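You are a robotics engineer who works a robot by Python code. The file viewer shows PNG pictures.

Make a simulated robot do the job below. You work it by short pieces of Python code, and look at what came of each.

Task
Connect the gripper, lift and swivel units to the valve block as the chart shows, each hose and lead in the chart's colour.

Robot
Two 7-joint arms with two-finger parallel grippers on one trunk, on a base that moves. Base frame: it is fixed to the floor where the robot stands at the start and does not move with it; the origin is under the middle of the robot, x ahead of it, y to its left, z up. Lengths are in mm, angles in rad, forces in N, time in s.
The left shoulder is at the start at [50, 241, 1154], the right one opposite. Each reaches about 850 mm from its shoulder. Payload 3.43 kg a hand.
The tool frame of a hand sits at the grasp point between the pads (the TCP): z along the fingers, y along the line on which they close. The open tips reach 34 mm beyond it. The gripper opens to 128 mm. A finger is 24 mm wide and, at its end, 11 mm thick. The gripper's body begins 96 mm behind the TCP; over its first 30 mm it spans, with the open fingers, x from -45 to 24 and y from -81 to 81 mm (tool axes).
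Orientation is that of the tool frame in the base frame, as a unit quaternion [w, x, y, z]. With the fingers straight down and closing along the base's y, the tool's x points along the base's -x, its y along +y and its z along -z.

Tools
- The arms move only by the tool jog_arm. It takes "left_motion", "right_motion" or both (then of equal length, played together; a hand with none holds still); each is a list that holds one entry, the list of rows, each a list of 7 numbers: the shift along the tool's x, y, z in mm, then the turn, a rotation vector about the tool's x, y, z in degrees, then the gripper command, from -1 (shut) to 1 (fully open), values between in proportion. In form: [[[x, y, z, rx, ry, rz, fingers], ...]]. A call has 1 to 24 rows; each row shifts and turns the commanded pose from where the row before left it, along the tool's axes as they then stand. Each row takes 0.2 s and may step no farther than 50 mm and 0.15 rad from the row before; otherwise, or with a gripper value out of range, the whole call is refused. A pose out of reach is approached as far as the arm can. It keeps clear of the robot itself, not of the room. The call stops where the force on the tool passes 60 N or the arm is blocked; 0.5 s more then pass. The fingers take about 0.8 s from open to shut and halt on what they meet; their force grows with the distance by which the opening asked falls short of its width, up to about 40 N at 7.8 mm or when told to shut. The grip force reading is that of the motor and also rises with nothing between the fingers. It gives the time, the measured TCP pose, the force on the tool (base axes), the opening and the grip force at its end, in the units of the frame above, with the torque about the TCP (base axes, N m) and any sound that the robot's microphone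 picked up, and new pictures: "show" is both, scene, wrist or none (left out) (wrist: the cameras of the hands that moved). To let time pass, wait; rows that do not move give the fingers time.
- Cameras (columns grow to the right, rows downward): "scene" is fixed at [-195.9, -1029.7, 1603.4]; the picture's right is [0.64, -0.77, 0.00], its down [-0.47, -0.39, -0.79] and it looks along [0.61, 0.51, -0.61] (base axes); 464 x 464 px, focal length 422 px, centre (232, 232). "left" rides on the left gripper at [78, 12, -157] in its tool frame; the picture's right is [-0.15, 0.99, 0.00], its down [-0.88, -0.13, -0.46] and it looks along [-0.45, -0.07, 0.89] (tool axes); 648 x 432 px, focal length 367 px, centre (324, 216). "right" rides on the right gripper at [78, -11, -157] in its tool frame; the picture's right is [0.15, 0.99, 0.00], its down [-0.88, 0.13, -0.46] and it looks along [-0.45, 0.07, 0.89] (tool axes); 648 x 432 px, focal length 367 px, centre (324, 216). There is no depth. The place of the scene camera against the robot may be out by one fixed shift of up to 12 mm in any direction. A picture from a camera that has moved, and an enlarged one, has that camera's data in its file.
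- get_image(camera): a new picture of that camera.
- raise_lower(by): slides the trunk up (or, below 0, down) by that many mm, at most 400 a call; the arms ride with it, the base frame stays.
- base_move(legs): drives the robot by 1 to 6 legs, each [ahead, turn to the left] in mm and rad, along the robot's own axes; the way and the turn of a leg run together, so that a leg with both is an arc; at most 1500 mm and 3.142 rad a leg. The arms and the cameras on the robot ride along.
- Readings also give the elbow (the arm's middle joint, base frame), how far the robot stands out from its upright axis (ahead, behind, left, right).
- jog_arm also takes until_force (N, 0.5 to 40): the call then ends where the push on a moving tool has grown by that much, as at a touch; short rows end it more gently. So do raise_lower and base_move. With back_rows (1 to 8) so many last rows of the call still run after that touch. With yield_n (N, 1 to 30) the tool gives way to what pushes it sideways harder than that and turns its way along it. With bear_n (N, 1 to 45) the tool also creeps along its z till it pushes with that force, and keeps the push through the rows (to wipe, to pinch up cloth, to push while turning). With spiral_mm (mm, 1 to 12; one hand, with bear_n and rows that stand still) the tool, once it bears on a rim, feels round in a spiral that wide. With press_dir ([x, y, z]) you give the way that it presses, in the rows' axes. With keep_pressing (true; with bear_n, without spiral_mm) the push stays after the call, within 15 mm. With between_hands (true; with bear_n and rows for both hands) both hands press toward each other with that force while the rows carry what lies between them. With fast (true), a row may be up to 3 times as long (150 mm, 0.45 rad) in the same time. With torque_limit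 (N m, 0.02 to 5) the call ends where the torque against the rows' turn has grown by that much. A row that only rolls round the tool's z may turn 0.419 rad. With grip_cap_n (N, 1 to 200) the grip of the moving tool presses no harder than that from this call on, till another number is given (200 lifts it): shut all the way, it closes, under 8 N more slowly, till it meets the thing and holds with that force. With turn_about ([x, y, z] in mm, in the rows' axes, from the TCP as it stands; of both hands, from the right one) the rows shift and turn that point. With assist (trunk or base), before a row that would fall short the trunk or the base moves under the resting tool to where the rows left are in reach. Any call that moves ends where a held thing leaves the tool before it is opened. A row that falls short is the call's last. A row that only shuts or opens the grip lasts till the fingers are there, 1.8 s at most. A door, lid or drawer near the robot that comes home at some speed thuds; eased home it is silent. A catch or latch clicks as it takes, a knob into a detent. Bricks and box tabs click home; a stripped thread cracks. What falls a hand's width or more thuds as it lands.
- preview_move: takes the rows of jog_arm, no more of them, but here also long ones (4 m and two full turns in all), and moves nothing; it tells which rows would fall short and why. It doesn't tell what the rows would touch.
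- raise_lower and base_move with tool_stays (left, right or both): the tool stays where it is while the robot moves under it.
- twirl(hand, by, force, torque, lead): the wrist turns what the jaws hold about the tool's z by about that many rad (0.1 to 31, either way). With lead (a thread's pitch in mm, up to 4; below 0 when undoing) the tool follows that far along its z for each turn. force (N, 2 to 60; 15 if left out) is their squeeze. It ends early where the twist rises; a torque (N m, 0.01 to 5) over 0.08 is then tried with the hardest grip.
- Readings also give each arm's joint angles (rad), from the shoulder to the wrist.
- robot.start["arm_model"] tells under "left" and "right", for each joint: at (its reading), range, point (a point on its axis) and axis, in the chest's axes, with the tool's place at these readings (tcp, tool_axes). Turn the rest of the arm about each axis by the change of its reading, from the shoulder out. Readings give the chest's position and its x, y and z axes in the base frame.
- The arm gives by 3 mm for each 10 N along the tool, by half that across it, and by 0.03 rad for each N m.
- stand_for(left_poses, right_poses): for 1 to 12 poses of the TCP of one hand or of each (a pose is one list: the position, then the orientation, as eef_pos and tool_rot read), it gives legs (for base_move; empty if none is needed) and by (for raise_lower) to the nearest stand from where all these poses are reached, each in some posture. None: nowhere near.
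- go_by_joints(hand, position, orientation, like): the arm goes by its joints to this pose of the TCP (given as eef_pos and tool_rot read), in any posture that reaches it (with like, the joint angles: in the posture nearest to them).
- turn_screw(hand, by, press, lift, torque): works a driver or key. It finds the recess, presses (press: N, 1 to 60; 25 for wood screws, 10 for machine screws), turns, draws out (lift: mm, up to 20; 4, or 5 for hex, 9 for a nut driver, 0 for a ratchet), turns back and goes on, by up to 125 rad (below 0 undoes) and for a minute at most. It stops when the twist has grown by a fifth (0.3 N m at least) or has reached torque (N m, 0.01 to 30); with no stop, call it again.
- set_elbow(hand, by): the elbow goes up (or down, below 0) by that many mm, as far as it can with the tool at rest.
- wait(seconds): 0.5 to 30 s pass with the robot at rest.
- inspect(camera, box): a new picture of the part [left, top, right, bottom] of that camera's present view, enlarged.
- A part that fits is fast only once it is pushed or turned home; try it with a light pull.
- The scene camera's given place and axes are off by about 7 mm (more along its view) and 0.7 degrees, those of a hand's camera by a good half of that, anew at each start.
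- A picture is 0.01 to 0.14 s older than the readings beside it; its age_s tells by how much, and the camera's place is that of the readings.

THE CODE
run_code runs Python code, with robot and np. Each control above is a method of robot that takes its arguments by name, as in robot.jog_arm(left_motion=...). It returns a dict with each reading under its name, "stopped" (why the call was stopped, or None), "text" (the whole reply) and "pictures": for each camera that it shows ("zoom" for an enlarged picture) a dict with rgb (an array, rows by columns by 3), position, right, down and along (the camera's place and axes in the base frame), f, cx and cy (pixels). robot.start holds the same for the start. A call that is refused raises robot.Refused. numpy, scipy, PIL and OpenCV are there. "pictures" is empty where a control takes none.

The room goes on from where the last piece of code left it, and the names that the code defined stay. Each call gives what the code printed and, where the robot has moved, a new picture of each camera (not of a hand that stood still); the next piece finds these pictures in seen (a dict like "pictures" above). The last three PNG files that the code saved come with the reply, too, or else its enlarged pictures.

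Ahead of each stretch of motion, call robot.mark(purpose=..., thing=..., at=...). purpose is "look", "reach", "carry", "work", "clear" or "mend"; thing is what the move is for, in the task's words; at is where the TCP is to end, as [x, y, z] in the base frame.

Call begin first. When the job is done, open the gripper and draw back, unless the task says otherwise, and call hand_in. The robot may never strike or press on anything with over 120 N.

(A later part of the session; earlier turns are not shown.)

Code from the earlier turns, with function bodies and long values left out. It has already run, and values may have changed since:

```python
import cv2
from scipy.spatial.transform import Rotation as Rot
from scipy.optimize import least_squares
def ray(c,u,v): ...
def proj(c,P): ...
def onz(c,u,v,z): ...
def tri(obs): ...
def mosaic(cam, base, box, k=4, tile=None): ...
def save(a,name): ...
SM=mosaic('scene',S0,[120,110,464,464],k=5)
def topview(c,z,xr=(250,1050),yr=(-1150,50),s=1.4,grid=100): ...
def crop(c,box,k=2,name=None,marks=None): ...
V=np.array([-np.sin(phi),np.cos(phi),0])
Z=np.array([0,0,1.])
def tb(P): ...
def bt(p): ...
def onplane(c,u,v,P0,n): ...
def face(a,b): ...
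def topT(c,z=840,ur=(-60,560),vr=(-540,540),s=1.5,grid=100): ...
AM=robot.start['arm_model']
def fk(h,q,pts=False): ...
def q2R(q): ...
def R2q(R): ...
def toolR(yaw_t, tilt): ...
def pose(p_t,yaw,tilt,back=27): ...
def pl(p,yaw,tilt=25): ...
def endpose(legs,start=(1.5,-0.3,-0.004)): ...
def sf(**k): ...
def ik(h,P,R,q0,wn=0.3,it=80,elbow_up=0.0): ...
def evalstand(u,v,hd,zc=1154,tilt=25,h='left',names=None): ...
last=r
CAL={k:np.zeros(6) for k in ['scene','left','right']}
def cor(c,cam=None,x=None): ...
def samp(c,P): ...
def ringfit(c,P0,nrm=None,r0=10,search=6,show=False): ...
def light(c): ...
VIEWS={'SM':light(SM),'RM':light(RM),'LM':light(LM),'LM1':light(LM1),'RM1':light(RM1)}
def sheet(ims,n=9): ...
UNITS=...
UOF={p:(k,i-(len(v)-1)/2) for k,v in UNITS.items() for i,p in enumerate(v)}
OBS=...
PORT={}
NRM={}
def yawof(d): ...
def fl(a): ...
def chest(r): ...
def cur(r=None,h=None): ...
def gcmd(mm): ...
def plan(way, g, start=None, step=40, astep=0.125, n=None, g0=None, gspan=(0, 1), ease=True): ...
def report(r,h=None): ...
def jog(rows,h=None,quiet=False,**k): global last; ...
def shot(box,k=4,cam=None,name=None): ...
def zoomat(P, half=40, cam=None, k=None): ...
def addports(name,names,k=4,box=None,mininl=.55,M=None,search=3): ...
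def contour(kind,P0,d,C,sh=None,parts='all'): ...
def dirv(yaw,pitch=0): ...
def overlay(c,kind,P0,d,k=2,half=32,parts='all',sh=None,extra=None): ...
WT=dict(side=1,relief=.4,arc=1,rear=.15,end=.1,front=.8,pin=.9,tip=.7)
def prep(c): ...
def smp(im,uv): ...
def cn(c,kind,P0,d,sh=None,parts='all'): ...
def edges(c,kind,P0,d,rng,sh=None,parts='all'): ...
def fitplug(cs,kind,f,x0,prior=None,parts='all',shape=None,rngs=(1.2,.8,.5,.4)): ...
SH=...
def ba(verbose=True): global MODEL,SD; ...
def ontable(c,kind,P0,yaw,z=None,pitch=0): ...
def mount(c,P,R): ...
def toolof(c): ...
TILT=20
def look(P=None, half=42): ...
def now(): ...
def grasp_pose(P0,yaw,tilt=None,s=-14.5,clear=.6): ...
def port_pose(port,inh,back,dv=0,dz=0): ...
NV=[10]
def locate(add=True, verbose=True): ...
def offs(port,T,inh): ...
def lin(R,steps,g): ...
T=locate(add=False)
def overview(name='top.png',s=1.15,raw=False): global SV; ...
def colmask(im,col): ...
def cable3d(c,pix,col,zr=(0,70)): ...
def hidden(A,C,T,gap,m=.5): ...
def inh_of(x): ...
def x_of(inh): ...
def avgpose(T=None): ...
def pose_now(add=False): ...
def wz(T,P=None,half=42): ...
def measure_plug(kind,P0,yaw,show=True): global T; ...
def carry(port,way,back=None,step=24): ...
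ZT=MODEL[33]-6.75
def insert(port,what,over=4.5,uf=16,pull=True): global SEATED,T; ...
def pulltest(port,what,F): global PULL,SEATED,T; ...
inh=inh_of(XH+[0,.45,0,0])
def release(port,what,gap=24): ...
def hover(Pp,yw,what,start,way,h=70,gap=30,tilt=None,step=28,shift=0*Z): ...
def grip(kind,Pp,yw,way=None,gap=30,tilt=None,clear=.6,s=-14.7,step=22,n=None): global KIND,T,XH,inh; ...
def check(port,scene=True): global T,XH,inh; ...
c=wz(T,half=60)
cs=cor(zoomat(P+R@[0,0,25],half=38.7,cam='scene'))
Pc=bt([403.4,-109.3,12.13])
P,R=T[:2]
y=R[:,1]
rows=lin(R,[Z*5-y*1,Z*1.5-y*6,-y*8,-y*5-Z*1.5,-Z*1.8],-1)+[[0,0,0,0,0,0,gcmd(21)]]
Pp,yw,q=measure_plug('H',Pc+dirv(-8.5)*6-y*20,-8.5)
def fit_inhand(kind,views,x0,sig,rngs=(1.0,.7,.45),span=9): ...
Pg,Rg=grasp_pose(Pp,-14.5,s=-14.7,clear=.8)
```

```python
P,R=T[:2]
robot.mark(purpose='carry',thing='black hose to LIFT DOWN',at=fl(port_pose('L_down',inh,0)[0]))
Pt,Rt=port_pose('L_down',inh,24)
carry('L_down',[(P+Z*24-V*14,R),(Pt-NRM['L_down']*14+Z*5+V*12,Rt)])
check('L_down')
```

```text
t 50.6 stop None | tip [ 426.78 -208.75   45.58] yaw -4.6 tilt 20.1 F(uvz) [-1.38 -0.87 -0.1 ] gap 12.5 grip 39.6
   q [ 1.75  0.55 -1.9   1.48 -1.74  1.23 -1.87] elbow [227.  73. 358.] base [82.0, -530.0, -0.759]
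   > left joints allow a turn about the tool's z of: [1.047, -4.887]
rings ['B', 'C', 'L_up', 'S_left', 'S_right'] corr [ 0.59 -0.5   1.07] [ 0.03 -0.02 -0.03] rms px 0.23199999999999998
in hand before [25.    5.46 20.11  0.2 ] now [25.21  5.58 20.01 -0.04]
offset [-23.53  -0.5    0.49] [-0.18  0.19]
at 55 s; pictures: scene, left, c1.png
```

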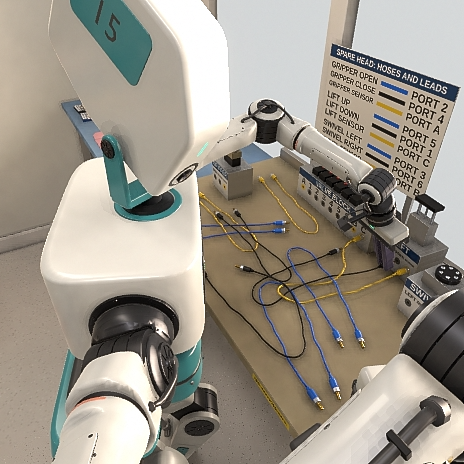

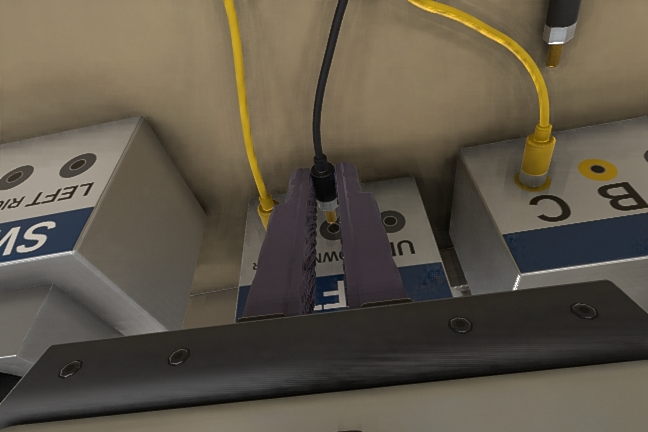

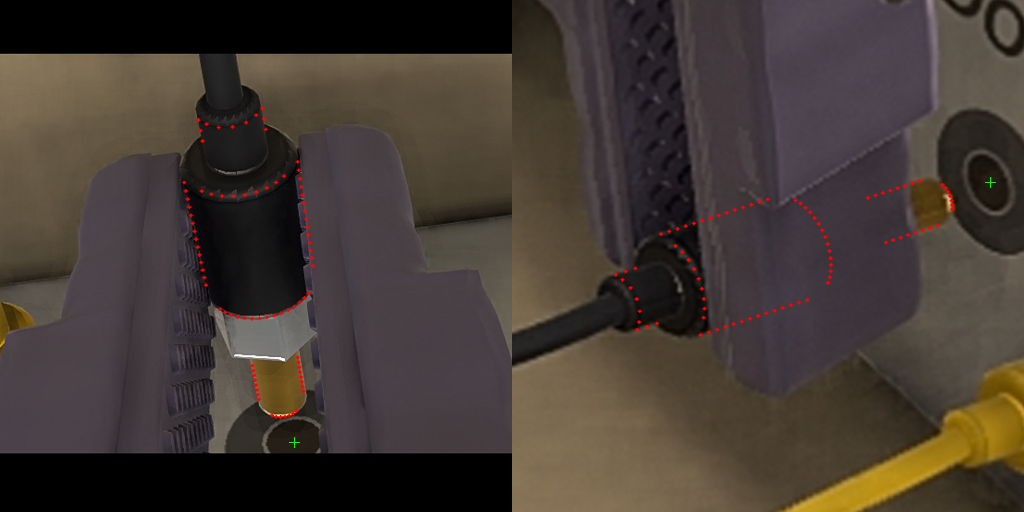

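```python
insert('L_down','black hose in LIFT DOWN',over=5,uf=22)
overview()
```

```text
t 58.2 stop None | tip [ 450.55 -209.13   44.52] yaw -4.6 tilt 19.4 F(uvz) [-10.59   2.6    2.8 ] gap 12.5 grip 39.5
   q [ 1.72  0.52 -1.88  1.34 -1.7   1.23 -1.97] elbow [227.  63. 353.] base [82.0, -530.0, -0.759]
   > left joints allow a turn about the tool's z of: [1.047, -5.061]
   > heard: snap
rings ['B', 'C', 'L_up', 'S_left'] corr [ 0.24 -0.31  1.49] [0.01 0.05 0.02] rms px 0.20800000000000002
pushed: offset [0.09 0.06 0.07] [-0.12 -0.57] F -10.8
rings ['B', 'C', 'L_up', 'S_left'] corr [0.08 0.51 0.5 ] [-0.    0.   -0.13] rms px 0.272
pulled: offset [ 0.06  0.05 -0.03] F 5.8 holds []
at 62 s; pictures: scene, left, top.png
```

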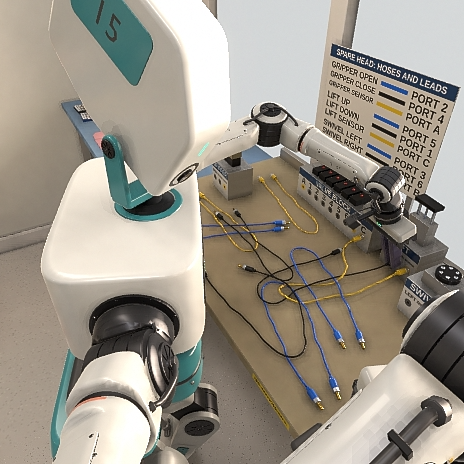

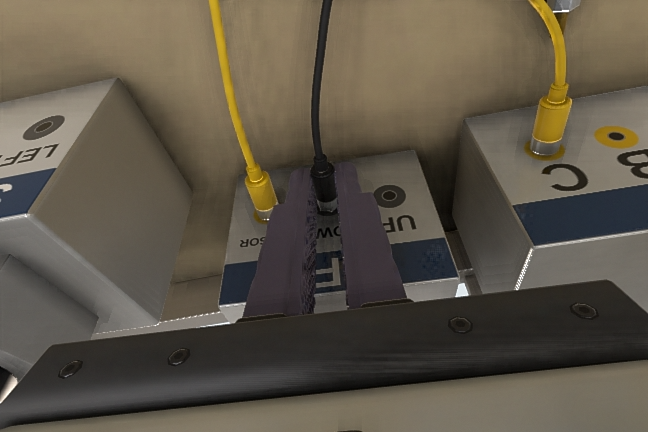

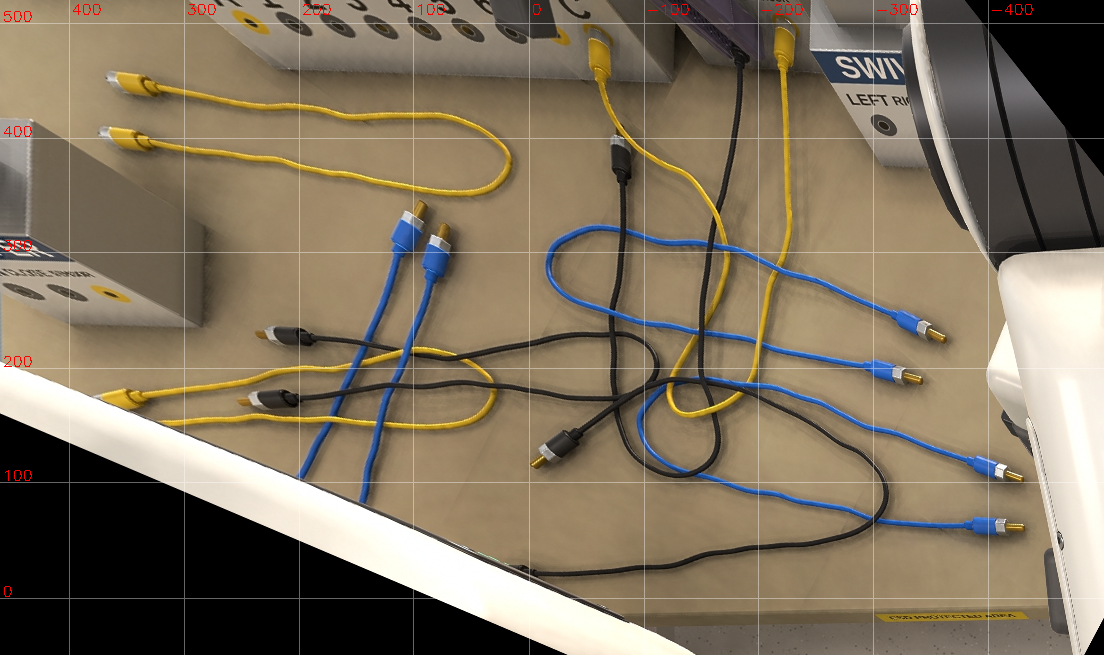

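```python
c,Rb=chest(last)
def ikw(P,R,q0,wn=0.02): return ik('left',Rb.T@(P-c),Rb.T@R,q0,wn=wn)
def tp(p,yaw,tilt=20,h=0):
    R=toolR(yaw,tilt);return bt([p[0],p[1],p[2]])-R[:,2]*(34+h),R
TS={'Gopen':([226,386,45],-2),'Gsens':([226,314,45],-2),'A':([450,198,45],-2),'Y2':([170,350,11],97),'K3a':([175,228,11],100),'K3b':([228,210,11],90),'B1':([320,105,11],-25),'B2b':([238,-335,11],-118),'B2a':([195,-315,11],-98),'B3a':([62,-402,11],-92),'K1b':([132,-22,11],130),'K1a':([22,25,11],85),'Ssens':([364,-399,45],-2),'Y1b':([445,340,11],80)}
for k,(p,y) in TS.items():
    o=[]
    for q0 in ([1.6,1.2,-1.8,1.8,-1.8,1.2,-1.6],[1.6,1.2,-1.8,1.8,1.3,-1.2,1.2]):
        q,e,el,sv,mg=ikw(*tp(p,y),q0);o.append('%s err %.0f'%(q,e))
    print(k,*o,sep=' | ')
```

```text
Gopen | [ 1.64  2.29 -1.65  1.8  -1.57  1.21 -3.  ] err 88 | [ 1.63  2.29 -1.65  1.8   1.58 -1.21 -0.15] err 0
Gsens | [ 1.52  2.3  -1.62  2.05 -1.62  1.13 -3.  ] err 10 | [ 1.62  2.31 -1.65  2.05  1.49 -1.2   0.1 ] err 0
A | [ 1.66  1.49 -1.73  1.54 -1.7   1.18 -2.71] err 0 | [ 1.65  1.49 -1.72  1.54  1.44 -1.18  0.43] err 0
Y2 | [ 1.53  2.09 -1.73  2.08 -1.95  1.56 -1.04] err 0 | [ 1.55  2.09 -1.74  2.08  1.18 -1.57  2.1 ] err 0
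K3a | [ 1.55  1.83 -1.76  2.28 -1.89  1.7  -0.55] err 0 | [ 1.55  1.83 -1.76  2.28  1.25 -1.7   2.59] err 0
K3b | [ 1.58  1.68 -1.78  2.17 -1.9   1.68 -0.69] err 0 | [ 1.57  1.68 -1.77  2.17  1.24 -1.68  2.45] err 0
B1 | [ 1.58  1.73 -1.77  2.11 -1.8   1.08 -2.76] err 0 | [ 1.58  1.73 -1.77  2.11  1.34 -1.08  0.38] err 0
B2b | [ 1.35  0.45 -1.43  1.54 -1.57  1.32 -3.  ] err 230 | [ 1.53  0.45 -1.68  1.54  1.75 -1.15 -0.64] err 0
B2a | [ 1.65  0.54 -1.83  1.88 -1.58  0.99 -3.  ] err 39 | [ 1.57  0.55 -1.74  1.88  1.51 -1.06  0.01] err 0
B3a | [ 1.62  0.13 -1.79  1.93 -1.82  1.07 -2.49] err 0 | [ 1.57  0.14 -1.74  1.93  1.3  -1.12  0.64] err 0
K1b | [ 1.56  1.01 -1.76  2.23 -1.46  1.68  0.74] err 0 | [ 2.39  0.45 -2.57  2.26  2.12 -0.92  3.  ] err 316
K1a | [ 1.51  0.92 -1.89  2.51 -1.73  1.77  0.63] err 158 | [ 0.66  0.91 -1.09  2.51  1.19 -2.01  3.  ] err 191
Ssens | [ 1.62 -0.04 -1.74  0.97 -1.78  1.39 -1.74] err 0 | [ 1.6  -0.04 -1.7   0.97  1.32 -1.41  1.39] err 0
Y1b | [ 1.59  1.27 -1.81  1.02 -1.81  1.38 -1.55] err 0 | [ 1.57  1.27 -1.77  1.02  1.32 -1.39  1.59] err 0
at 62 s; pictures: none, as the robot has not moved
```

```python
def px2t(x,y,s=1.15): return bt([520-y/s,460-x/s,MODEL[33]-833])
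def guess_plug(kind,tipxy,rearxy):
    a=px2t(*tipxy);b=px2t(*rearxy);d=(a-b)/np.linalg.norm(a-b)
    Pp,yw,q=ontable(SV,kind,(a+b)/2+d*(35.5-SH[kind]['sp'])/2,yawof(d));print('scene:',tb(Pp),round(yw,1),round(q,2));return Pp,yw
Pp,yw=guess_plug('H',(533,466),(581,431))
st,up=release('L_down','black hose in LIFT DOWN',gap=22)
Pg,Rg=grasp_pose(Pp,yw)
mid=(bt([290,-130,125]),toolR(50,20))
hover(Pp,yw,'black hose for SWIVEL RIGHT - PORT 6, first plug',st,[(up[0]-up[1][:,2]*8,up[1]),mid],h=70,step=35)
Pp,yw,q=measure_plug('H',Pp,yw)
```

```text
scene: [123.41 -15.99  12.13] 128.2 0.91
t 68.3 stop None | tip [146.84 -46.08  81.46] yaw 128.3 tilt 20.5 F(uvz) [0.56 0.22 0.  ] gap 29.7 grip 0.1
   q [ 1.93  0.88 -1.95  2.14 -1.2   1.65  0.66] elbow [191. 175. 392.] base [82.0, -530.0, -0.759]
   > left joints allow a turn about the tool's z of: [3.665, -2.443]
plug [122.39 -12.88  12.13] yaw 126.4 q 0.98
at 68 s; pictures: scene, left, c2.png
```

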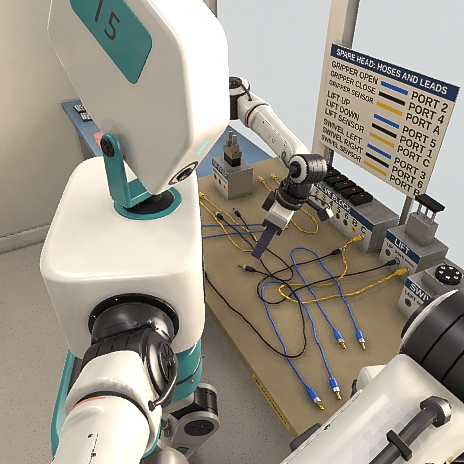

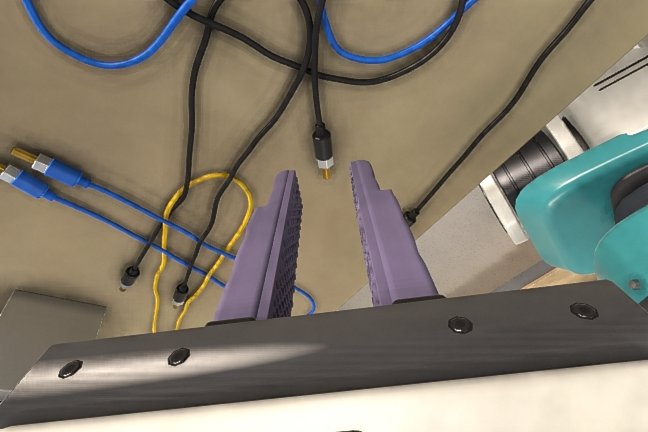

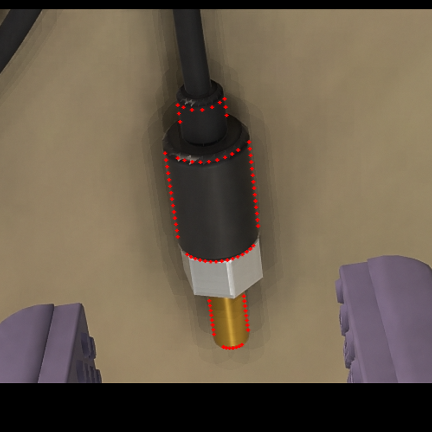

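```python
grip('H',Pp,yw,clear=.6,s=-15)
```

```text
t 70.6 stop None | tip [131.3  -26.69  10.86] yaw 126.6 tilt 20.0 F(uvz) [-0.68 -1.56  3.4 ] gap 12.7 grip 40.3
   q [ 1.82  0.92 -2.06  2.23 -1.4   1.52  0.69] elbow [191. 183. 360.] base [82.0, -530.0, -0.759]
   > left joints allow a turn about the tool's z of: [3.665, -2.443]
in hand: expected [27.34  5.47 20.04 -0.1 ] fit [26.58  5.52 19.93 -0.13] [-14.87  -0.13  37.88]
at 72 s; pictures: scene, left, c2.png
```

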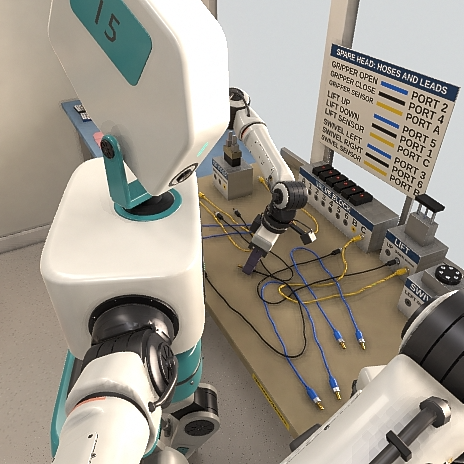

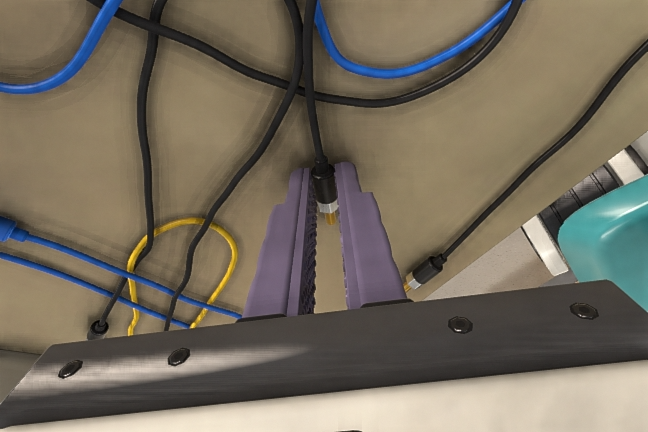

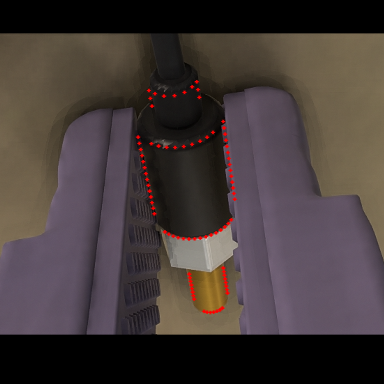

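```python
def wp(u,v,h,yaw,tilt=None):
    R=toolR(yaw,TILT if tilt is None else tilt);return bt([u,v,ZT-833+h])-R[:,2]*34,R
P,R=T[:2]
robot.mark(purpose='carry',thing='black hose to valve block PORT 6',at=fl(port_pose('6',inh,0)[0]))
carry('6',[(P+Z*25,R),wp(165,-12,55,100),wp(250,0,62,50),wp(355,-12,52,8)],step=26)
check('6')
```

```text
t 77.4 stop None | tip [419.66 -17.41  43.6 ] yaw -2.1 tilt 20.2 F(uvz) [-1.32  0.34 -0.4 ] gap 12.6 grip 39.5
   q [ 1.86  1.1  -2.02  1.8  -1.81  1.19 -2.03] elbow [162. 228. 356.] base [82.0, -530.0, -0.759]
   > left joints allow a turn about the tool's z of: [0.873, -5.061]
rings ['1', '2', '3', '4', '5', 'C', 'L_up', 'L_down', 'L_sens'] corr [-0.61 -1.15  1.46] [ 0.06  0.05 -0.01] rms px 0.22400000000000003
in hand before [26.58  5.52 19.93 -0.13] now [26.4   5.6  19.7  -0.04]
offset [-22.58   0.25  -0.57] [0.13 0.58]
at 85 s; pictures: scene, left, c1.png
```

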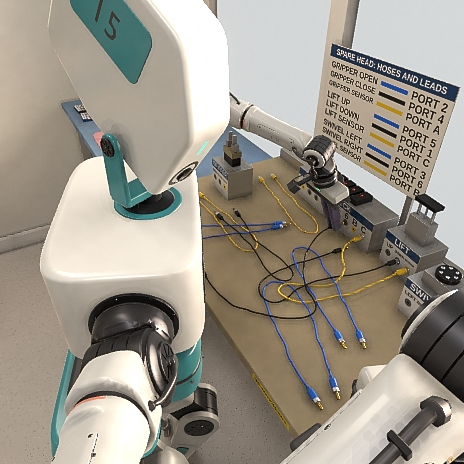

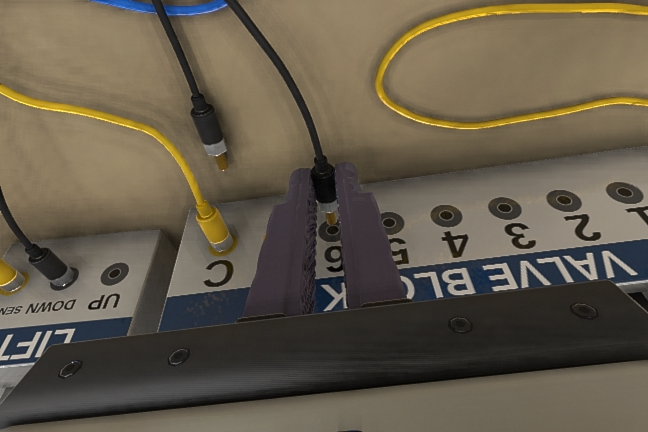

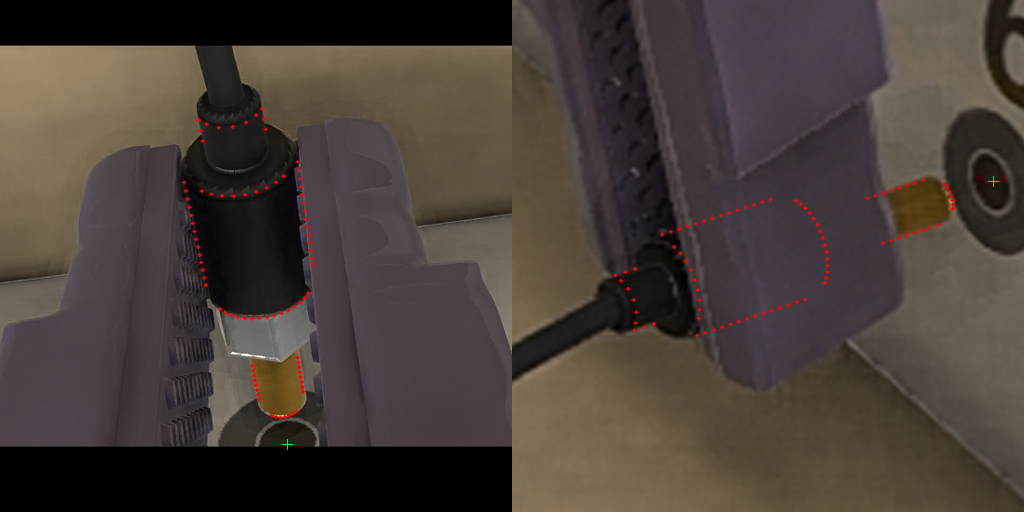

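```python
def locate(add=True,verbose=True):
    b=robot.get_image(camera='left')['pictures']['left'];b['cam']='left';cb=cor(b);Tb=toolof(b)
    uv={p:proj(cb,PORT[p]) for p in UOF if (PORT[p]-cb['position'])@cb['along']>50}
    vis=[p for p,(u,v) in uv.items() if 16<u<632 and 12<v<335-u*.1 and not hidden(PORT[p][None],cb['position'],Tb,last['left_finger_gap'],m=2)[0] and p not in DONE]
    ob=[];x=np.zeros(6);M=b
    if vis:
        ys=[uv[p][1] for p in vis];xs=[uv[p][0] for p in vis]
        M=mosaic('left',b,[int(max(0,min(xs)-24)),int(max(0,min(ys)-18)),int(min(648,max(xs)+24)),int(min(432,max(ys)+18))],k=3);M['cam']='left';c=cor(M)
        for p in vis:
            q,rr,inl,d,im=ringfit(c,PORT[p],NRM[p],r0=9.6,search=3.2)
            if inl>.6 and abs(rr-9.6)<.28: ob.append((p,q,d))
    def res(x):
        C=cor(M,x=CAL['left']+x);return np.r_[np.concatenate([(proj(C,PORT[p])-q)/.6 for p,q,d in ob]),x[:3]/.7,x[3:]/.0015]
    if ob: o=least_squares(res,x,loss='soft_l1');x=o.x
    if verbose: print('rings',[p for p,q,d in ob],'corr',x[:3],np.degrees(x[3:]),'rms px %.2f'%(np.sqrt(np.mean(o.fun[:-6]**2))*.6) if ob else None)
    if add and len(ob)>=2:
        NV[0]+=1;nm='W%d'%NV[0];VIEWS[nm]=light(M);OBS.extend([(nm,p,*q,.55) for p,q,d in ob])
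    C=cor(M,x=CAL['left']+x);C0=cor(M);P,R=Tb
    A=np.stack([C['right'],C['down'],C['along']],1);A0=np.stack([C0['right'],C0['down'],C0['along']],1);dR=A@A0.T
    return C['position']+dR@(P-C0['position']),dR@R,x
DONE={'C':'Y3','L_sens':'Y3','L_down':'K2'}
insert('6','black hose in PORT 6',over=5,uf=22)
if SEATED: DONE['6']='K1'
overview()
```

```text
t 87.8 stop None | tip [441.34 -18.24  44.05] yaw -1.9 tilt 19.5 F(uvz) [-9.56  0.53  0.9 ] gap 12.6 grip 39.6
   q [ 1.87  1.04 -2.04  1.69 -1.75  1.16 -2.1 ] elbow [174. 217. 362.] base [82.0, -530.0, -0.759]
   > left joints allow a turn about the tool's z of: [0.873, -5.061]
   > heard: snap
rings ['2', '3', '4', '5', 'L_up'] corr [ 0.56 -0.35  1.15] [0.03 0.08 0.05] rms px 0.17
pushed: offset [-0.31 -0.06 -0.13] [ 0.18 -0.01] F -9.6
rings ['2', '3', '4', '5', 'L_up'] corr [-0.33 -0.37  1.63] [ 0.02  0.02 -0.06] rms px 0.16
pulled: offset [-0.29 -0.03 -0.27] F 4.4 holds []
at 90 s; pictures: scene, left, top.png
```

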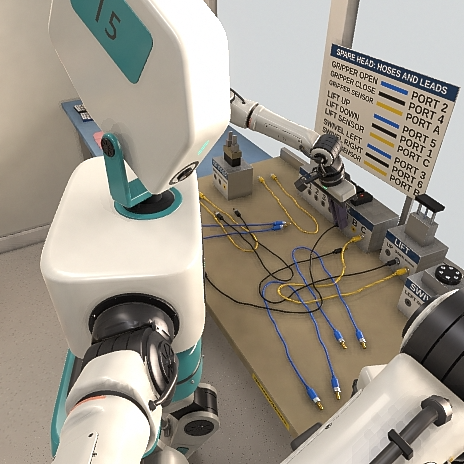

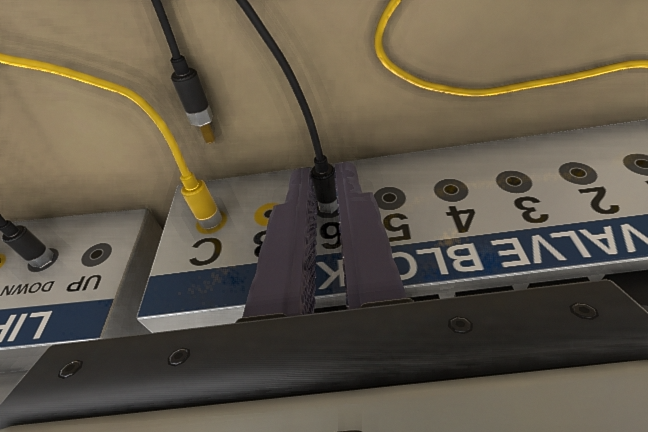

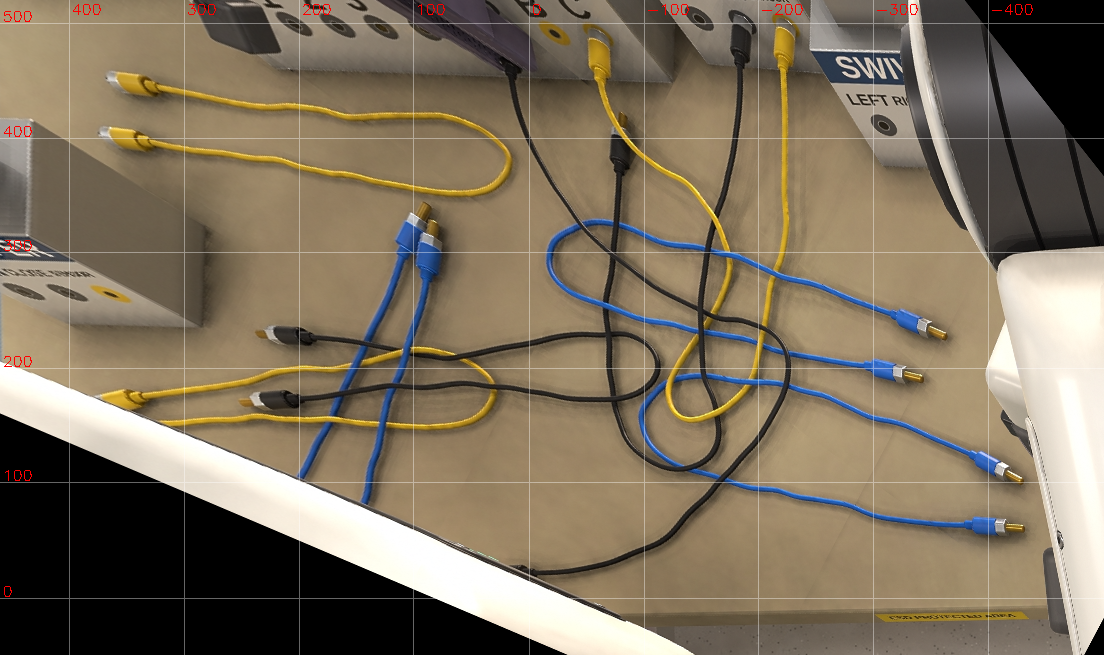

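```python
c,Rb=chest(last)
P,R=T[:2]
Pa,Ra=wp(330,60,140,0)
qa=ikw(Pa,Ra,last['left_joint angles'])[0]
Pb,Rbb=wp(160,300,130,97)
qb=ikw(Pb,Rbb,[1.55,2.0,-1.74,2.08,1.18,-1.57,2.1])[0]
print(qa,qb)
def jpath(q0,q1,n=9):
    A=c+Rb@fk('left',q0)[0];B=c+Rb@fk('left',q1)[0];dm=0
    for s in np.linspace(0,1,n):
        p,Rt,Pj,_=fk('left',q0+(q1-q0)*s,True);p=c+Rb@p;Rt=Rb@Rt;t=np.clip((p-A)@(B-A)/((B-A)@(B-A)),0,1);dv=np.linalg.norm(p-A-t*(B-A));dm=max(dm,dv)
        print('%.2f'%s,'tip',tb(p+Rt[:,2]*34).round(),'cam',tb(p+Rt@[78,12,-157]).round(),'wrist',tb(c+Rb@Pj[5]).round(),'dev %.0f'%dv)
jpath(qa,qb)
```

```text
[ 2.13  1.48 -1.87  2.15 -1.69  1.58 -2.11] [ 1.47  2.06 -1.25  2.21  1.46 -1.93  2.18]
0.00 tip [330.  60. 145.] cam [191.  72. 298.] wrist [238.  60. 399.] dev 0
0.12 tip [296. -70. 176.] cam [181.   4. 331.] wrist [235.  80. 392.] dev 118
0.25 tip [ 297. -140.  283.] cam [213.  -5. 415.] wrist [231. 101. 385.] dev 209
0.38 tip [ 351. -116.  397.] cam [278.  66. 461.] wrist [225. 122. 380.] dev 263
0.50 tip [429. -11. 443.] cam [319. 162. 419.] wrist [217. 142. 377.] dev 276
0.62 tip [474. 127. 394.] cam [297. 212. 332.] wrist [207. 161. 376.] dev 257
0.75 tip [441. 239. 281.] cam [238. 202. 277.] wrist [196. 179. 378.] dev 210
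0.88 tip [324. 295. 174.] cam [190. 172. 273.] wrist [184. 195. 382.] dev 120
1.00 tip [160. 300. 135.] cam [165. 161. 288.] wrist [171. 208. 389.] dev 0
at 90 s; pictures: none, as the robot has not moved
```

```python
st,up=release('6','black hose in PORT 6',gap=22)
Pa,Ra=wp(335,30,135,0)
Pb,Rbb=wp(160,285,135,97)
robot.mark(purpose='reach',thing='yellow lead for GRIPPER SENSOR - PORT A, first plug',at=fl(wp(170,345,5,97)[0]))
jog(plan([up,(Pa,Ra)],gcmd(30),start=st,step=30,g0=gcmd(22),gspan=(.5,1)),quiet=True)
c,Rb=chest(last);qa=np.array(last['left_joint angles'])
qb=ikw(Pb,Rbb,[1.6,2.0,-1.74,2.08,1.18,-1.57,2.1],wn=0.0)[0];print(qa,qb)
jpath(qa,qb)
qm=(qa+qb)/2;qm[5]=-.12
p,Rt=fk('left',qm);Pm,Rm=c+Rb@p,Rb@Rt
jpath(qa,qm,5);jpath(qm,qb,7)
save(np.zeros((8,8,3),np.uint8),'c1.png')
```

```text
[ 2.11  1.37 -1.9   2.12 -1.68  1.54 -2.04] [ 1.56  2.01 -1.29  2.23  1.46 -2.01  2.23]
0.00 tip [336.  29. 141.] cam [199.  42. 295.] wrist [246.  30. 396.] dev 0
0.12 tip [ 294. -101.  174.] cam [186. -25. 333.] wrist [243.  52. 391.] dev 121
0.25 tip [ 293. -171.  287.] cam [219. -31. 420.] wrist [238.  74. 387.] dev 215
0.38 tip [ 350. -145.  404.] cam [287.  42. 464.] wrist [232.  97. 384.] dev 270
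0.50 tip [432. -38. 451.] cam [327. 137. 419.] wrist [223. 119. 382.] dev 285
0.62 tip [479. 101. 400.] cam [302. 186. 334.] wrist [213. 140. 382.] dev 266
0.75 tip [445. 214. 285.] cam [242. 177. 282.] wrist [200. 160. 384.] dev 214
0.88 tip [326. 273. 177.] cam [193. 152. 280.] wrist [186. 178. 388.] dev 119
1.00 tip [160. 285. 140.] cam [165. 146. 293.] wrist [171. 193. 394.] dev 0
0.00 tip [336.  29. 141.] cam [199.  42. 295.] wrist [246.  30. 396.] dev 0
0.25 tip [290. -96. 170.] cam [185. -23. 332.] wrist [243.  52. 391.] dev 110
0.50 tip [ 284. -167.  275.] cam [217. -32. 416.] wrist [238.  74. 387.] dev 155
0.75 tip [ 333. -153.  390.] cam [284.  35. 460.] wrist [232.  97. 384.] dev 111
1.00 tip [413. -62. 446.] cam [328. 125. 420.] wrist [223. 119. 382.] dev 0
0.00 tip [413. -62. 446.] cam [328. 125. 420.] wrist [223. 119. 382.] dev 0
0.17 tip [461.  31. 430.] cam [321. 167. 364.] wrist [216. 133. 382.] dev 83
0.33 tip [477. 125. 373.] cam [288. 182. 312.] wrist [209. 147. 382.] dev 142
0.50 tip [450. 201. 291.] cam [246. 173. 283.] wrist [200. 160. 384.] dev 163
0.67 tip [380. 252. 211.] cam [209. 157. 277.] wrist [191. 172. 386.] dev 142
0.83 tip [278. 278. 156.] cam [184. 146. 285.] wrist [181. 183. 390.] dev 84
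1.00 tip [160. 285. 140.] cam [165. 146. 293.] wrist [171. 193. 394.] dev 0
at 94 s; pictures: scene, left, c1.png
```

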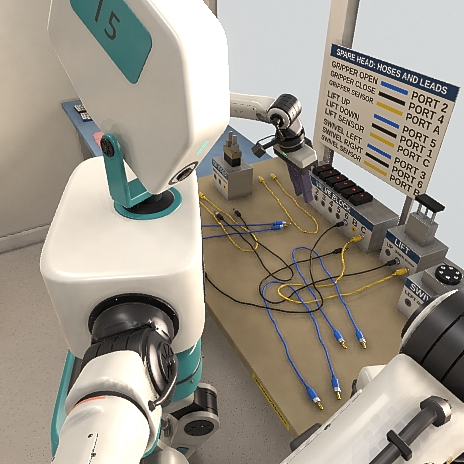

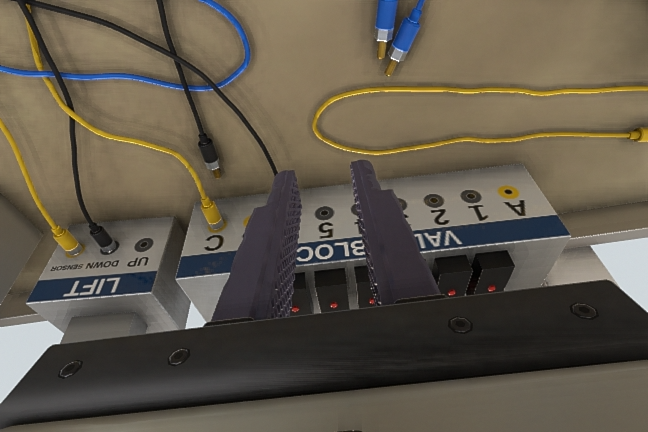

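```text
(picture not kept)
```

```python
def ik3(P,R,q0,q3):
    P=Rb.T@(P-c);R=Rb.T@R;lo,hi=np.array(AM['left']['range']).T
    def res(q):
        p,Rt=fk('left',q);return np.r_[(P-p)/300,Rot.from_matrix(R@Rt.T).as_rotvec(),(q[2]-q3)*.1]
    o=least_squares(res,np.clip(q0,lo+.01,hi-.01),bounds=(lo,hi));return o.x,np.abs(o.fun[:6]).max()*300
Pb,Rbb=wp(160,300,115,97)
qb,e=ik3(Pb,Rbb,[1.6,2.0,-1.74,2.08,1.18,-1.57,2.1],-1.8);print(qb,e)
qm=(qa+qb)/2;qm[5]=-.12
p,Rt=fk('left',qm);Pm,Rm=c+Rb@p,Rb@Rt
jpath(qa,qm,5);jpath(qm,qb,9)
```

```text
[ 1.74  2.04 -1.49  2.22  1.35 -2.01  2.16] 2.150901890628603
0.00 tip [336.  29. 141.] cam [199.  42. 295.] wrist [246.  30. 396.] dev 0
0.25 tip [294. -92. 169.] cam [186. -21. 330.] wrist [244.  53. 390.] dev 106
0.50 tip [ 290. -162.  271.] cam [218. -29. 412.] wrist [239.  77. 385.] dev 153
0.75 tip [ 340. -146.  385.] cam [284.  38. 458.] wrist [233. 101. 381.] dev 111
1.00 tip [418. -52. 441.] cam [327. 133. 420.] wrist [224. 125. 377.] dev 0
0.00 tip [418. -52. 441.] cam [327. 133. 420.] wrist [224. 125. 377.] dev 0
0.12 tip [456.  20. 435.] cam [326. 170. 378.] wrist [219. 136. 375.] dev 65
0.25 tip [477.  96. 403.] cam [308. 192. 333.] wrist [214. 148. 373.] dev 119
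0.38 tip [477. 166. 351.] cam [280. 197. 296.] wrist [208. 159. 372.] dev 154
0.50 tip [452. 224. 287.] cam [248. 191. 272.] wrist [201. 169. 372.] dev 166
0.62 tip [403. 265. 222.] cam [219. 179. 262.] wrist [194. 180. 371.] dev 154
0.75 tip [333. 290. 167.] cam [197. 167. 262.] wrist [187. 190. 371.] dev 119
0.88 tip [250. 300. 131.] cam [180. 161. 267.] wrist [179. 200. 371.] dev 66
1.00 tip [160. 300. 118.] cam [165. 161. 271.] wrist [171. 209. 372.] dev 0
at 94 s; pictures: none, as the robot has not moved
```

```python
Pb,Rbb=wp(150,275,125,97,tilt=4)
qb,e=ik3(Pb,Rbb,[1.6,2.0,-1.74,2.08,1.18,-1.57,2.1],-1.8);print(qb,e)
qm=(qa+qb)/2;qm[5]=-.12
p,Rt=fk('left',qm);Pm,Rm=c+Rb@p,Rb@Rt
jpath(qm,qb,9)
assert e<.5
last=robot.go_by_joints(hand='left',position=fl(Pm),orientation=R2q(Rm),like=fl(qm));report(last)
last=robot.go_by_joints(hand='left',position=fl(Pb),orientation=R2q(Rbb),like=fl(qb));report(last)
```

```text
[ 1.88  2.13 -1.46  2.14  1.57 -2.01  2.06] 1.9052464170711119
0.00 tip [426.  -7. 480.] cam [324. 168. 440.] wrist [223. 149. 396.] dev 0
0.12 tip [459.  71. 470.] cam [321. 206. 397.] wrist [217. 164. 396.] dev 71
0.25 tip [476. 148. 432.] cam [302. 225. 352.] wrist [210. 178. 395.] dev 128
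0.38 tip [470. 214. 373.] cam [272. 226. 315.] wrist [202. 192. 395.] dev 164
0.50 tip [441. 261. 303.] cam [240. 216. 294.] wrist [194. 206. 396.] dev 174
0.62 tip [390. 287. 234.] cam [210. 202. 288.] wrist [185. 219. 396.] dev 160
0.75 tip [320. 294. 177.] cam [185. 189. 294.] wrist [175. 232. 396.] dev 122
0.88 tip [238. 288. 141.] cam [166. 183. 304.] wrist [164. 245. 397.] dev 67
1.00 tip [151. 275. 128.] cam [150. 183. 314.] wrist [153. 256. 398.] dev 0
Traceback (most recent call last):
  File "code55", line 7, in <module>
    assert e<.5
           ^^^^
AssertionError
at 94 s; pictures: none, as the robot has not moved
```

```python
def ikz(P,R,q0,ez):
    P=Rb.T@(P-c);R=Rb.T@R;lo,hi=np.array(AM['left']['range']).T
    def res(q):
        p,Rt,Pj,_=fk('left',q,True);return np.r_[(P-p)/300,Rot.from_matrix(R@Rt.T).as_rotvec(),(Pj[3][2]+c[2]-833-ez)/3000]
    o=least_squares(res,np.clip(q0,lo+.01,hi-.01),bounds=(lo,hi));return o.x,np.abs(o.fun[:6]).max()*300
for tl,h,v in [(4,125,275),(10,115,285),(20,100,290)]:
  Pb,Rbb=wp(150,v,h,97,tilt=tl)
  for ez in (330,380,430,480):
    qb,e=ikz(Pb,Rbb,[1.6,2.0,-1.74,2.08,1.18,-1.57,2.1],ez);print(tl,ez,qb,round(e,1),tb(c+Rb@fk('left',qb,True)[2][3]).round())
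```

```text
4 330 [ 1.55  2.17 -1.28  2.14  1.67 -1.83  2.05] 0.0 [-126.  345.  330.]
4 380 [ 1.27  2.23 -1.16  2.14  1.75 -1.65  2.03] 0.0 [-136.  338.  380.]
4 430 [ 1.03  2.31 -1.07  2.14  1.85 -1.48  1.99] 0.0 [-139.  323.  430.]
4 480 [ 0.8   2.4  -1.02  2.14  1.96 -1.29  1.92] 0.0 [-134.  300.  480.]
10 330 [ 1.55  2.15 -1.32  2.19  1.56 -1.84  2.1 ] 0.0 [-119.  346.  330.]
10 380 [ 1.26  2.2  -1.18  2.19  1.65 -1.66  2.09] 0.0 [-127.  339.  380.]
10 430 [ 1.    2.28 -1.07  2.19  1.73 -1.49  2.07] 0.0 [-129.  325.  430.]
10 480 [ 0.77  2.37 -1.    2.19  1.83 -1.3   2.03] 0.0 [-123.  302.  480.]
20 330 [ 1.53  2.08 -1.4   2.28  1.4  -1.88  2.23] 0.0 [-98. 348. 330.]
20 380 [ 1.21  2.12 -1.2   2.28  1.48 -1.71  2.25] 0.0 [-102.  342.  380.]
20 430 [ 0.92  2.2  -1.06  2.28  1.55 -1.53  2.26] 0.0 [-100.  328.  430.]
20 480 [ 0.67  2.3  -0.95  2.28  1.64 -1.34  2.26] 0.0 [-92. 305. 480.]
at 94 s; pictures: none, as the robot has not moved
```

```python
Pb,Rbb=wp(150,275,120,97,tilt=12)
qb,e=ikz(Pb,Rbb,[1.3,2.2,-1.2,2.1,1.6,-1.6,2.1],390);print(qb,e)
qm=(qa+qb)/2;qm[5]=-.12
p,Rt=fk('left',qm);Pm,Rm=c+Rb@p,Rb@Rt
jpath(qa,qm,5);jpath(qm,qb,9)
ok=e<.5
for s in np.linspace(0,1,40):
    p,Rt=fk('left',qm+(qb-qm)*s);p=c+Rb@p;Rt=Rb@Rt
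    for l in ([0,0,34],[0,0,-30],[0,85,-96],[0,-85,-96],[78,12,-157]):
        u,v,h=tb(p+Rt@l)
        if (u>520) or (215<u<355 and 270<v<435 and h<130) or (240<u<330 and 295<v<405 and h<235): ok=False;print('near',s,l,u,v,h)
if ok:
    last=robot.go_by_joints(hand='left',position=fl(Pm),orientation=R2q(Rm),like=fl(qm));report(last)
    last=robot.go_by_joints(hand='left',position=fl(Pb),orientation=R2q(Rbb),like=fl(qb));report(last)
```

```text
[ 1.19  2.18 -1.11  2.23  1.65 -1.67  2.16] 8.753886504564434e-12
0.00 tip [336.  29. 141.] cam [199.  42. 295.] wrist [246.  30. 396.] dev 0
0.25 tip [284. -92. 161.] cam [185. -18. 327.] wrist [245.  58. 382.] dev 112
0.50 tip [ 284. -155.  261.] cam [224. -18. 404.] wrist [240.  87. 371.] dev 164
0.75 tip [ 347. -128.  363.] cam [295.  59. 435.] wrist [232. 117. 363.] dev 118
1.00 tip [431. -20. 395.] cam [328. 159. 382.] wrist [220. 145. 359.] dev 0
0.00 tip [431. -20. 395.] cam [328. 159. 382.] wrist [220. 145. 359.] dev 0
0.12 tip [458.  47. 378.] cam [317. 193. 339.] wrist [213. 158. 358.] dev 58
0.25 tip [469. 113. 342.] cam [291. 210. 300.] wrist [206. 170. 359.] dev 105
0.38 tip [459. 173. 293.] cam [257. 212. 271.] wrist [198. 182. 361.] dev 136
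0.50 tip [427. 222. 240.] cam [222. 203. 258.] wrist [189. 192. 364.] dev 147
0.62 tip [376. 256. 190.] cam [193. 188. 259.] wrist [181. 201. 369.] dev 137
0.75 tip [309. 276. 151.] cam [173. 173. 269.] wrist [173. 209. 375.] dev 107
0.88 tip [231. 281. 128.] cam [160. 163. 283.] wrist [165. 215. 382.] dev 60
1.00 tip [150. 275. 125.] cam [152. 158. 296.] wrist [157. 219. 389.] dev 0
near 0.8717948717948718 [0, 0, 34] 233.52623747554344 280.80640077294834 128.70537434255016
near 0.8974358974358974 [0, 0, 34] 216.95273621746657 280.45839222266414 126.29907989036792
at 94 s; pictures: none, as the robot has not moved
```

```python
Pb,Rbb=wp(150,268,135,97,tilt=12)
qb,e=ikz(Pb,Rbb,[1.3,2.2,-1.2,2.1,1.6,-1.6,2.1],410);print(qb,e)
qm=(qa+qb)/2;qm[5]=-.12
p,Rt=fk('left',qm);Pm,Rm=c+Rb@p,Rb@Rt
ok=e<.5
for s in np.linspace(0,1,40):
    p,Rt=fk('left',qm+(qb-qm)*s);p=c+Rb@p;Rt=Rb@Rt
    for l in ([0,0,34],[0,0,-30],[0,85,-96],[0,-85,-96],[78,12,-157]):
        u,v,h=tb(p+Rt@l)
        if (u>520) or (215<u<355 and 270<v<435 and h<130) or (240<u<330 and 295<v<405 and h<235): ok=False;print('near',s,l,u,v,h)
if ok:
    last=robot.go_by_joints(hand='left',position=fl(Pm),orientation=R2q(Rm),like=fl(qm));report(last)
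    last=robot.go_by_joints(hand='left',position=fl(Pb),orientation=R2q(Rbb),like=fl(qb));report(last)
```

```text
[ 1.09  2.21 -1.    2.23  1.72 -1.65  2.17] 1.0518874660192523e-10
t 100.5 stop None | tip [430.59 -12.75 396.66] yaw 45.1 tilt 97.5 F(uvz) [-0.48 -0.41  0.4 ] gap 30.5 grip 0.0
   q [ 1.59  1.79 -1.44  2.18  0.05 -0.13  0.04] elbow [-13. 340. 324.] base [82.0, -530.0, -0.759]
t 103.5 stop None | tip [149.39 268.32 139.96] yaw 97.0 tilt 12.1 F(uvz) [-0.14  0.91  0.4 ] gap 30.5 grip 0.1
   q [ 1.05  2.23 -0.98  2.23  1.74 -1.62  2.17] elbow [-120.  330.  418.] base [82.0, -530.0, -0.759]
at 104 s; pictures: scene, left
```

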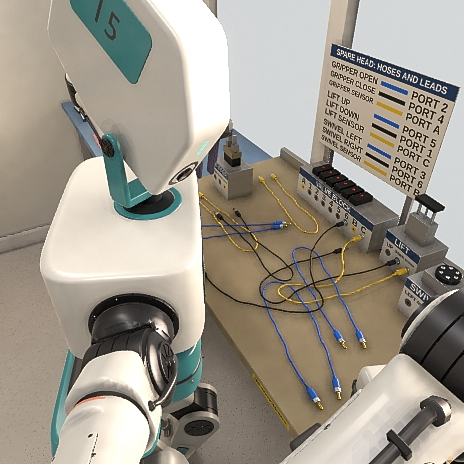

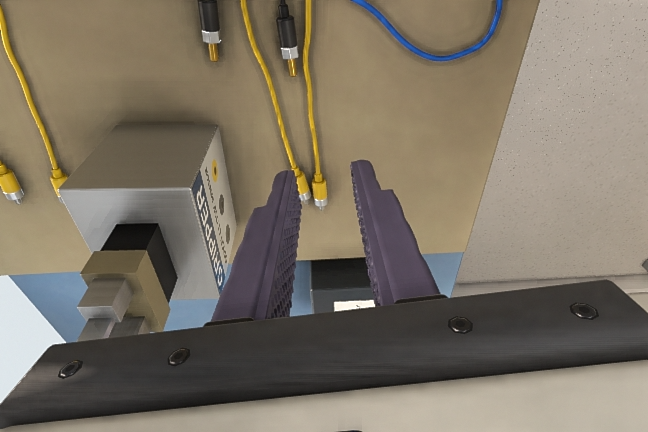

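```python
P,R=avgpose();b=robot.get_image(camera='left')['pictures']['left'];A=np.stack([b['right'],b['down'],b['along']],1)
T=(P,R,np.r_[A.T@(P-toolof(b)[0]),0,0,0])
M=shot([180,0,380,260],k=4,name='c1.png');cM=cor(M,x=CAL['left']+T[2])
res_={}
for k,kind,a,b_ in [('Y2b','Y',(306,202),(297,167)),('Y2a','Y',(321,209),(318,174)),('K3a','H',(293,76),(283,8)),('K3b','H',(213,60),(207,-8))]:
    pa=onz(cM,(a[0]-180)*4,a[1]*4,MODEL[33]);pb=onz(cM,(b_[0]-180)*4,b_[1]*4,MODEL[33]);d=(pa-pb)/np.linalg.norm(pa-pb)
    res_[k]=ontable(cM,kind,pa-d*SH[kind]['sp'],yawof(d));print(k,tb(res_[k][0]),res_[k][1:])
for p in UNITS['G']:
    q,rr,inl,d,im=ringfit(cM,PORT[p],NRM[p],r0=9.6,search=4);print(p,d,rr,inl)
```

```text
Y2b [166.96 369.22  12.13] (np.float64(102.87208663924734), 0.9574468085106383)
Y2a [150.37 377.55  12.13] (np.float64(93.84714252780662), 0.9361702127659575)
K3a [171.13 234.25  12.13] (np.float64(94.80024825595346), 0.9302325581395349)
K3b [229.14 221.58  12.13] (np.float64(86.07543151778334), 0.9186046511627907)
G_open [ 0.19 -0.63] 9.51363244826916 0.9444444444444444
G_close [ 0.04 -0.78] 9.461680061520521 1.0
G_sens [ 0.1  -1.02] 9.498237627274849 0.9555555555555556
at 104 s; pictures: c1.png
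```

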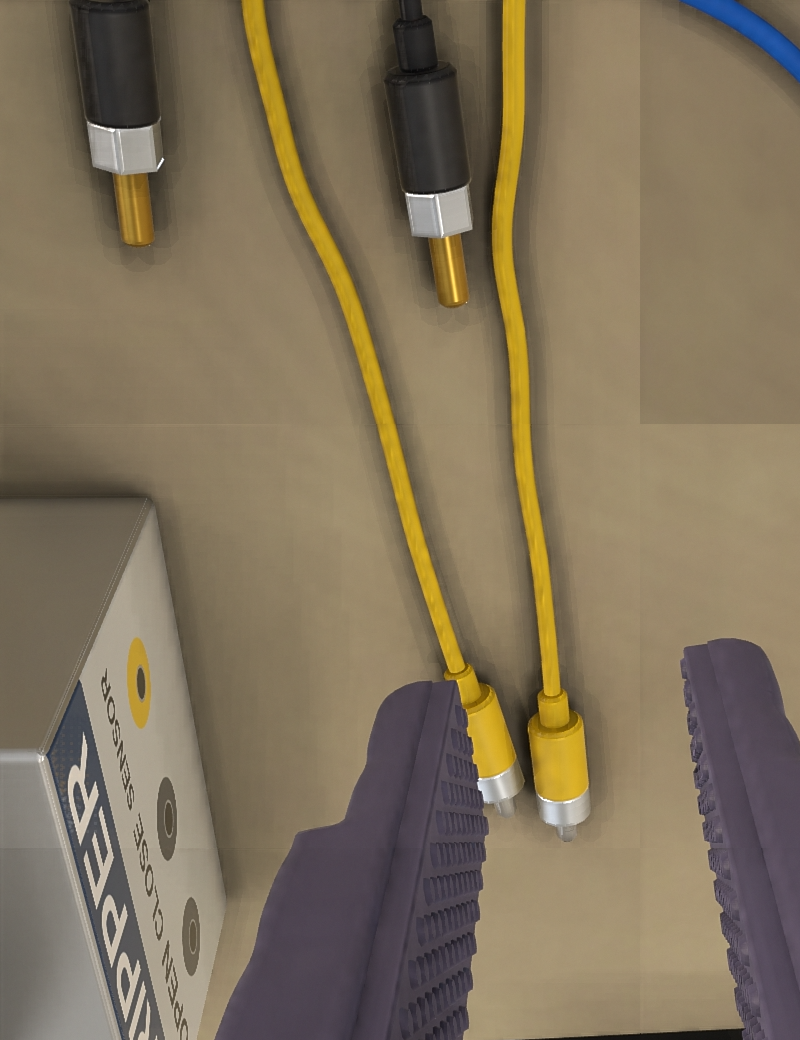

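```python
print('olive corner',tb(tri([(cM,(168-180)*4,252*4),(cor(SM),560,222)])[0]))
T0=locate();print(tb(T0[0]),tb(T[0]))
T=T0;cM=cor(M,x=CAL['left']+T[2]);Pp,yw,q=ontable(cM,'Y',res_['Y2b'][0],103);print(tb(Pp),yw,q)
Pa_=ontable(cM,'Y',res_['Y2a'][0],94)[0]
Pg,Rg=grasp_pose(Pp,yw,s=-45,clear=1.4)
robot.mark(purpose='reach',thing='yellow lead for GRIPPER SENSOR - PORT A, first plug',at=fl(grasp_pose(Pp,yw)[0]))
jog(plan([(Pg-Rg[:,2]*45,Rg),(Pg-Rg[:,2]*22,Rg)],gcmd(13),start=T[:2],step=24,g0=gcmd(30),gspan=(0,.5)))
T=pose_now(add=True);cw=wz(T,Pp-dirv(yw)*30,half=60);Pp,yw,q=ontable(cw,'Y',Pp,yw);print(tb(Pp),yw,q)
Pg,Rg=grasp_pose(Pp,yw,s=-45,clear=1.4)
ex=np.array([Pg+Rg@[x,y,34] for x in (-12,12) for y in (-17.5,-6.5,6.5,17.5)])
save(overlay(cw,'Y',Pp,dirv(yw),k=1.6,half=55,extra=ex),'c1.png')
```

```text
olive corner [237.74 277.3  177.79]
rings ['G_open', 'G_close', 'G_sens'] corr [ 0.41 -0.46 -0.15] [0.02 0.02 0.02] rms px 0.24
[150.48 260.98 172.86] [150.53 261.12 173.21]
[166.84 368.75  12.13] 102.85525092186965 0.9680851063829787
t 105.6 stop None | tip [177.83 317.52  32.67] yaw 102.9 tilt 20.1 F(uvz) [-0.22  0.02 -0.1 ] gap 13.4 grip 0.0
   q [ 0.86  2.03 -1.23  2.1   1.41 -1.4   2.35] elbow [-55. 337. 408.] base [82.0, -530.0, -0.759]
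   > left joints allow a turn about the tool's z of: [5.236, -0.698]
rings ['G_open', 'G_close', 'G_sens'] corr [ 0.36 -1.33 -0.42] [-0.   -0.    0.02] rms px 0.27
[166.4  368.48  12.13] 109.07800547681192 0.8297872340425532
at 106 s; pictures: scene, left, c1.png
```

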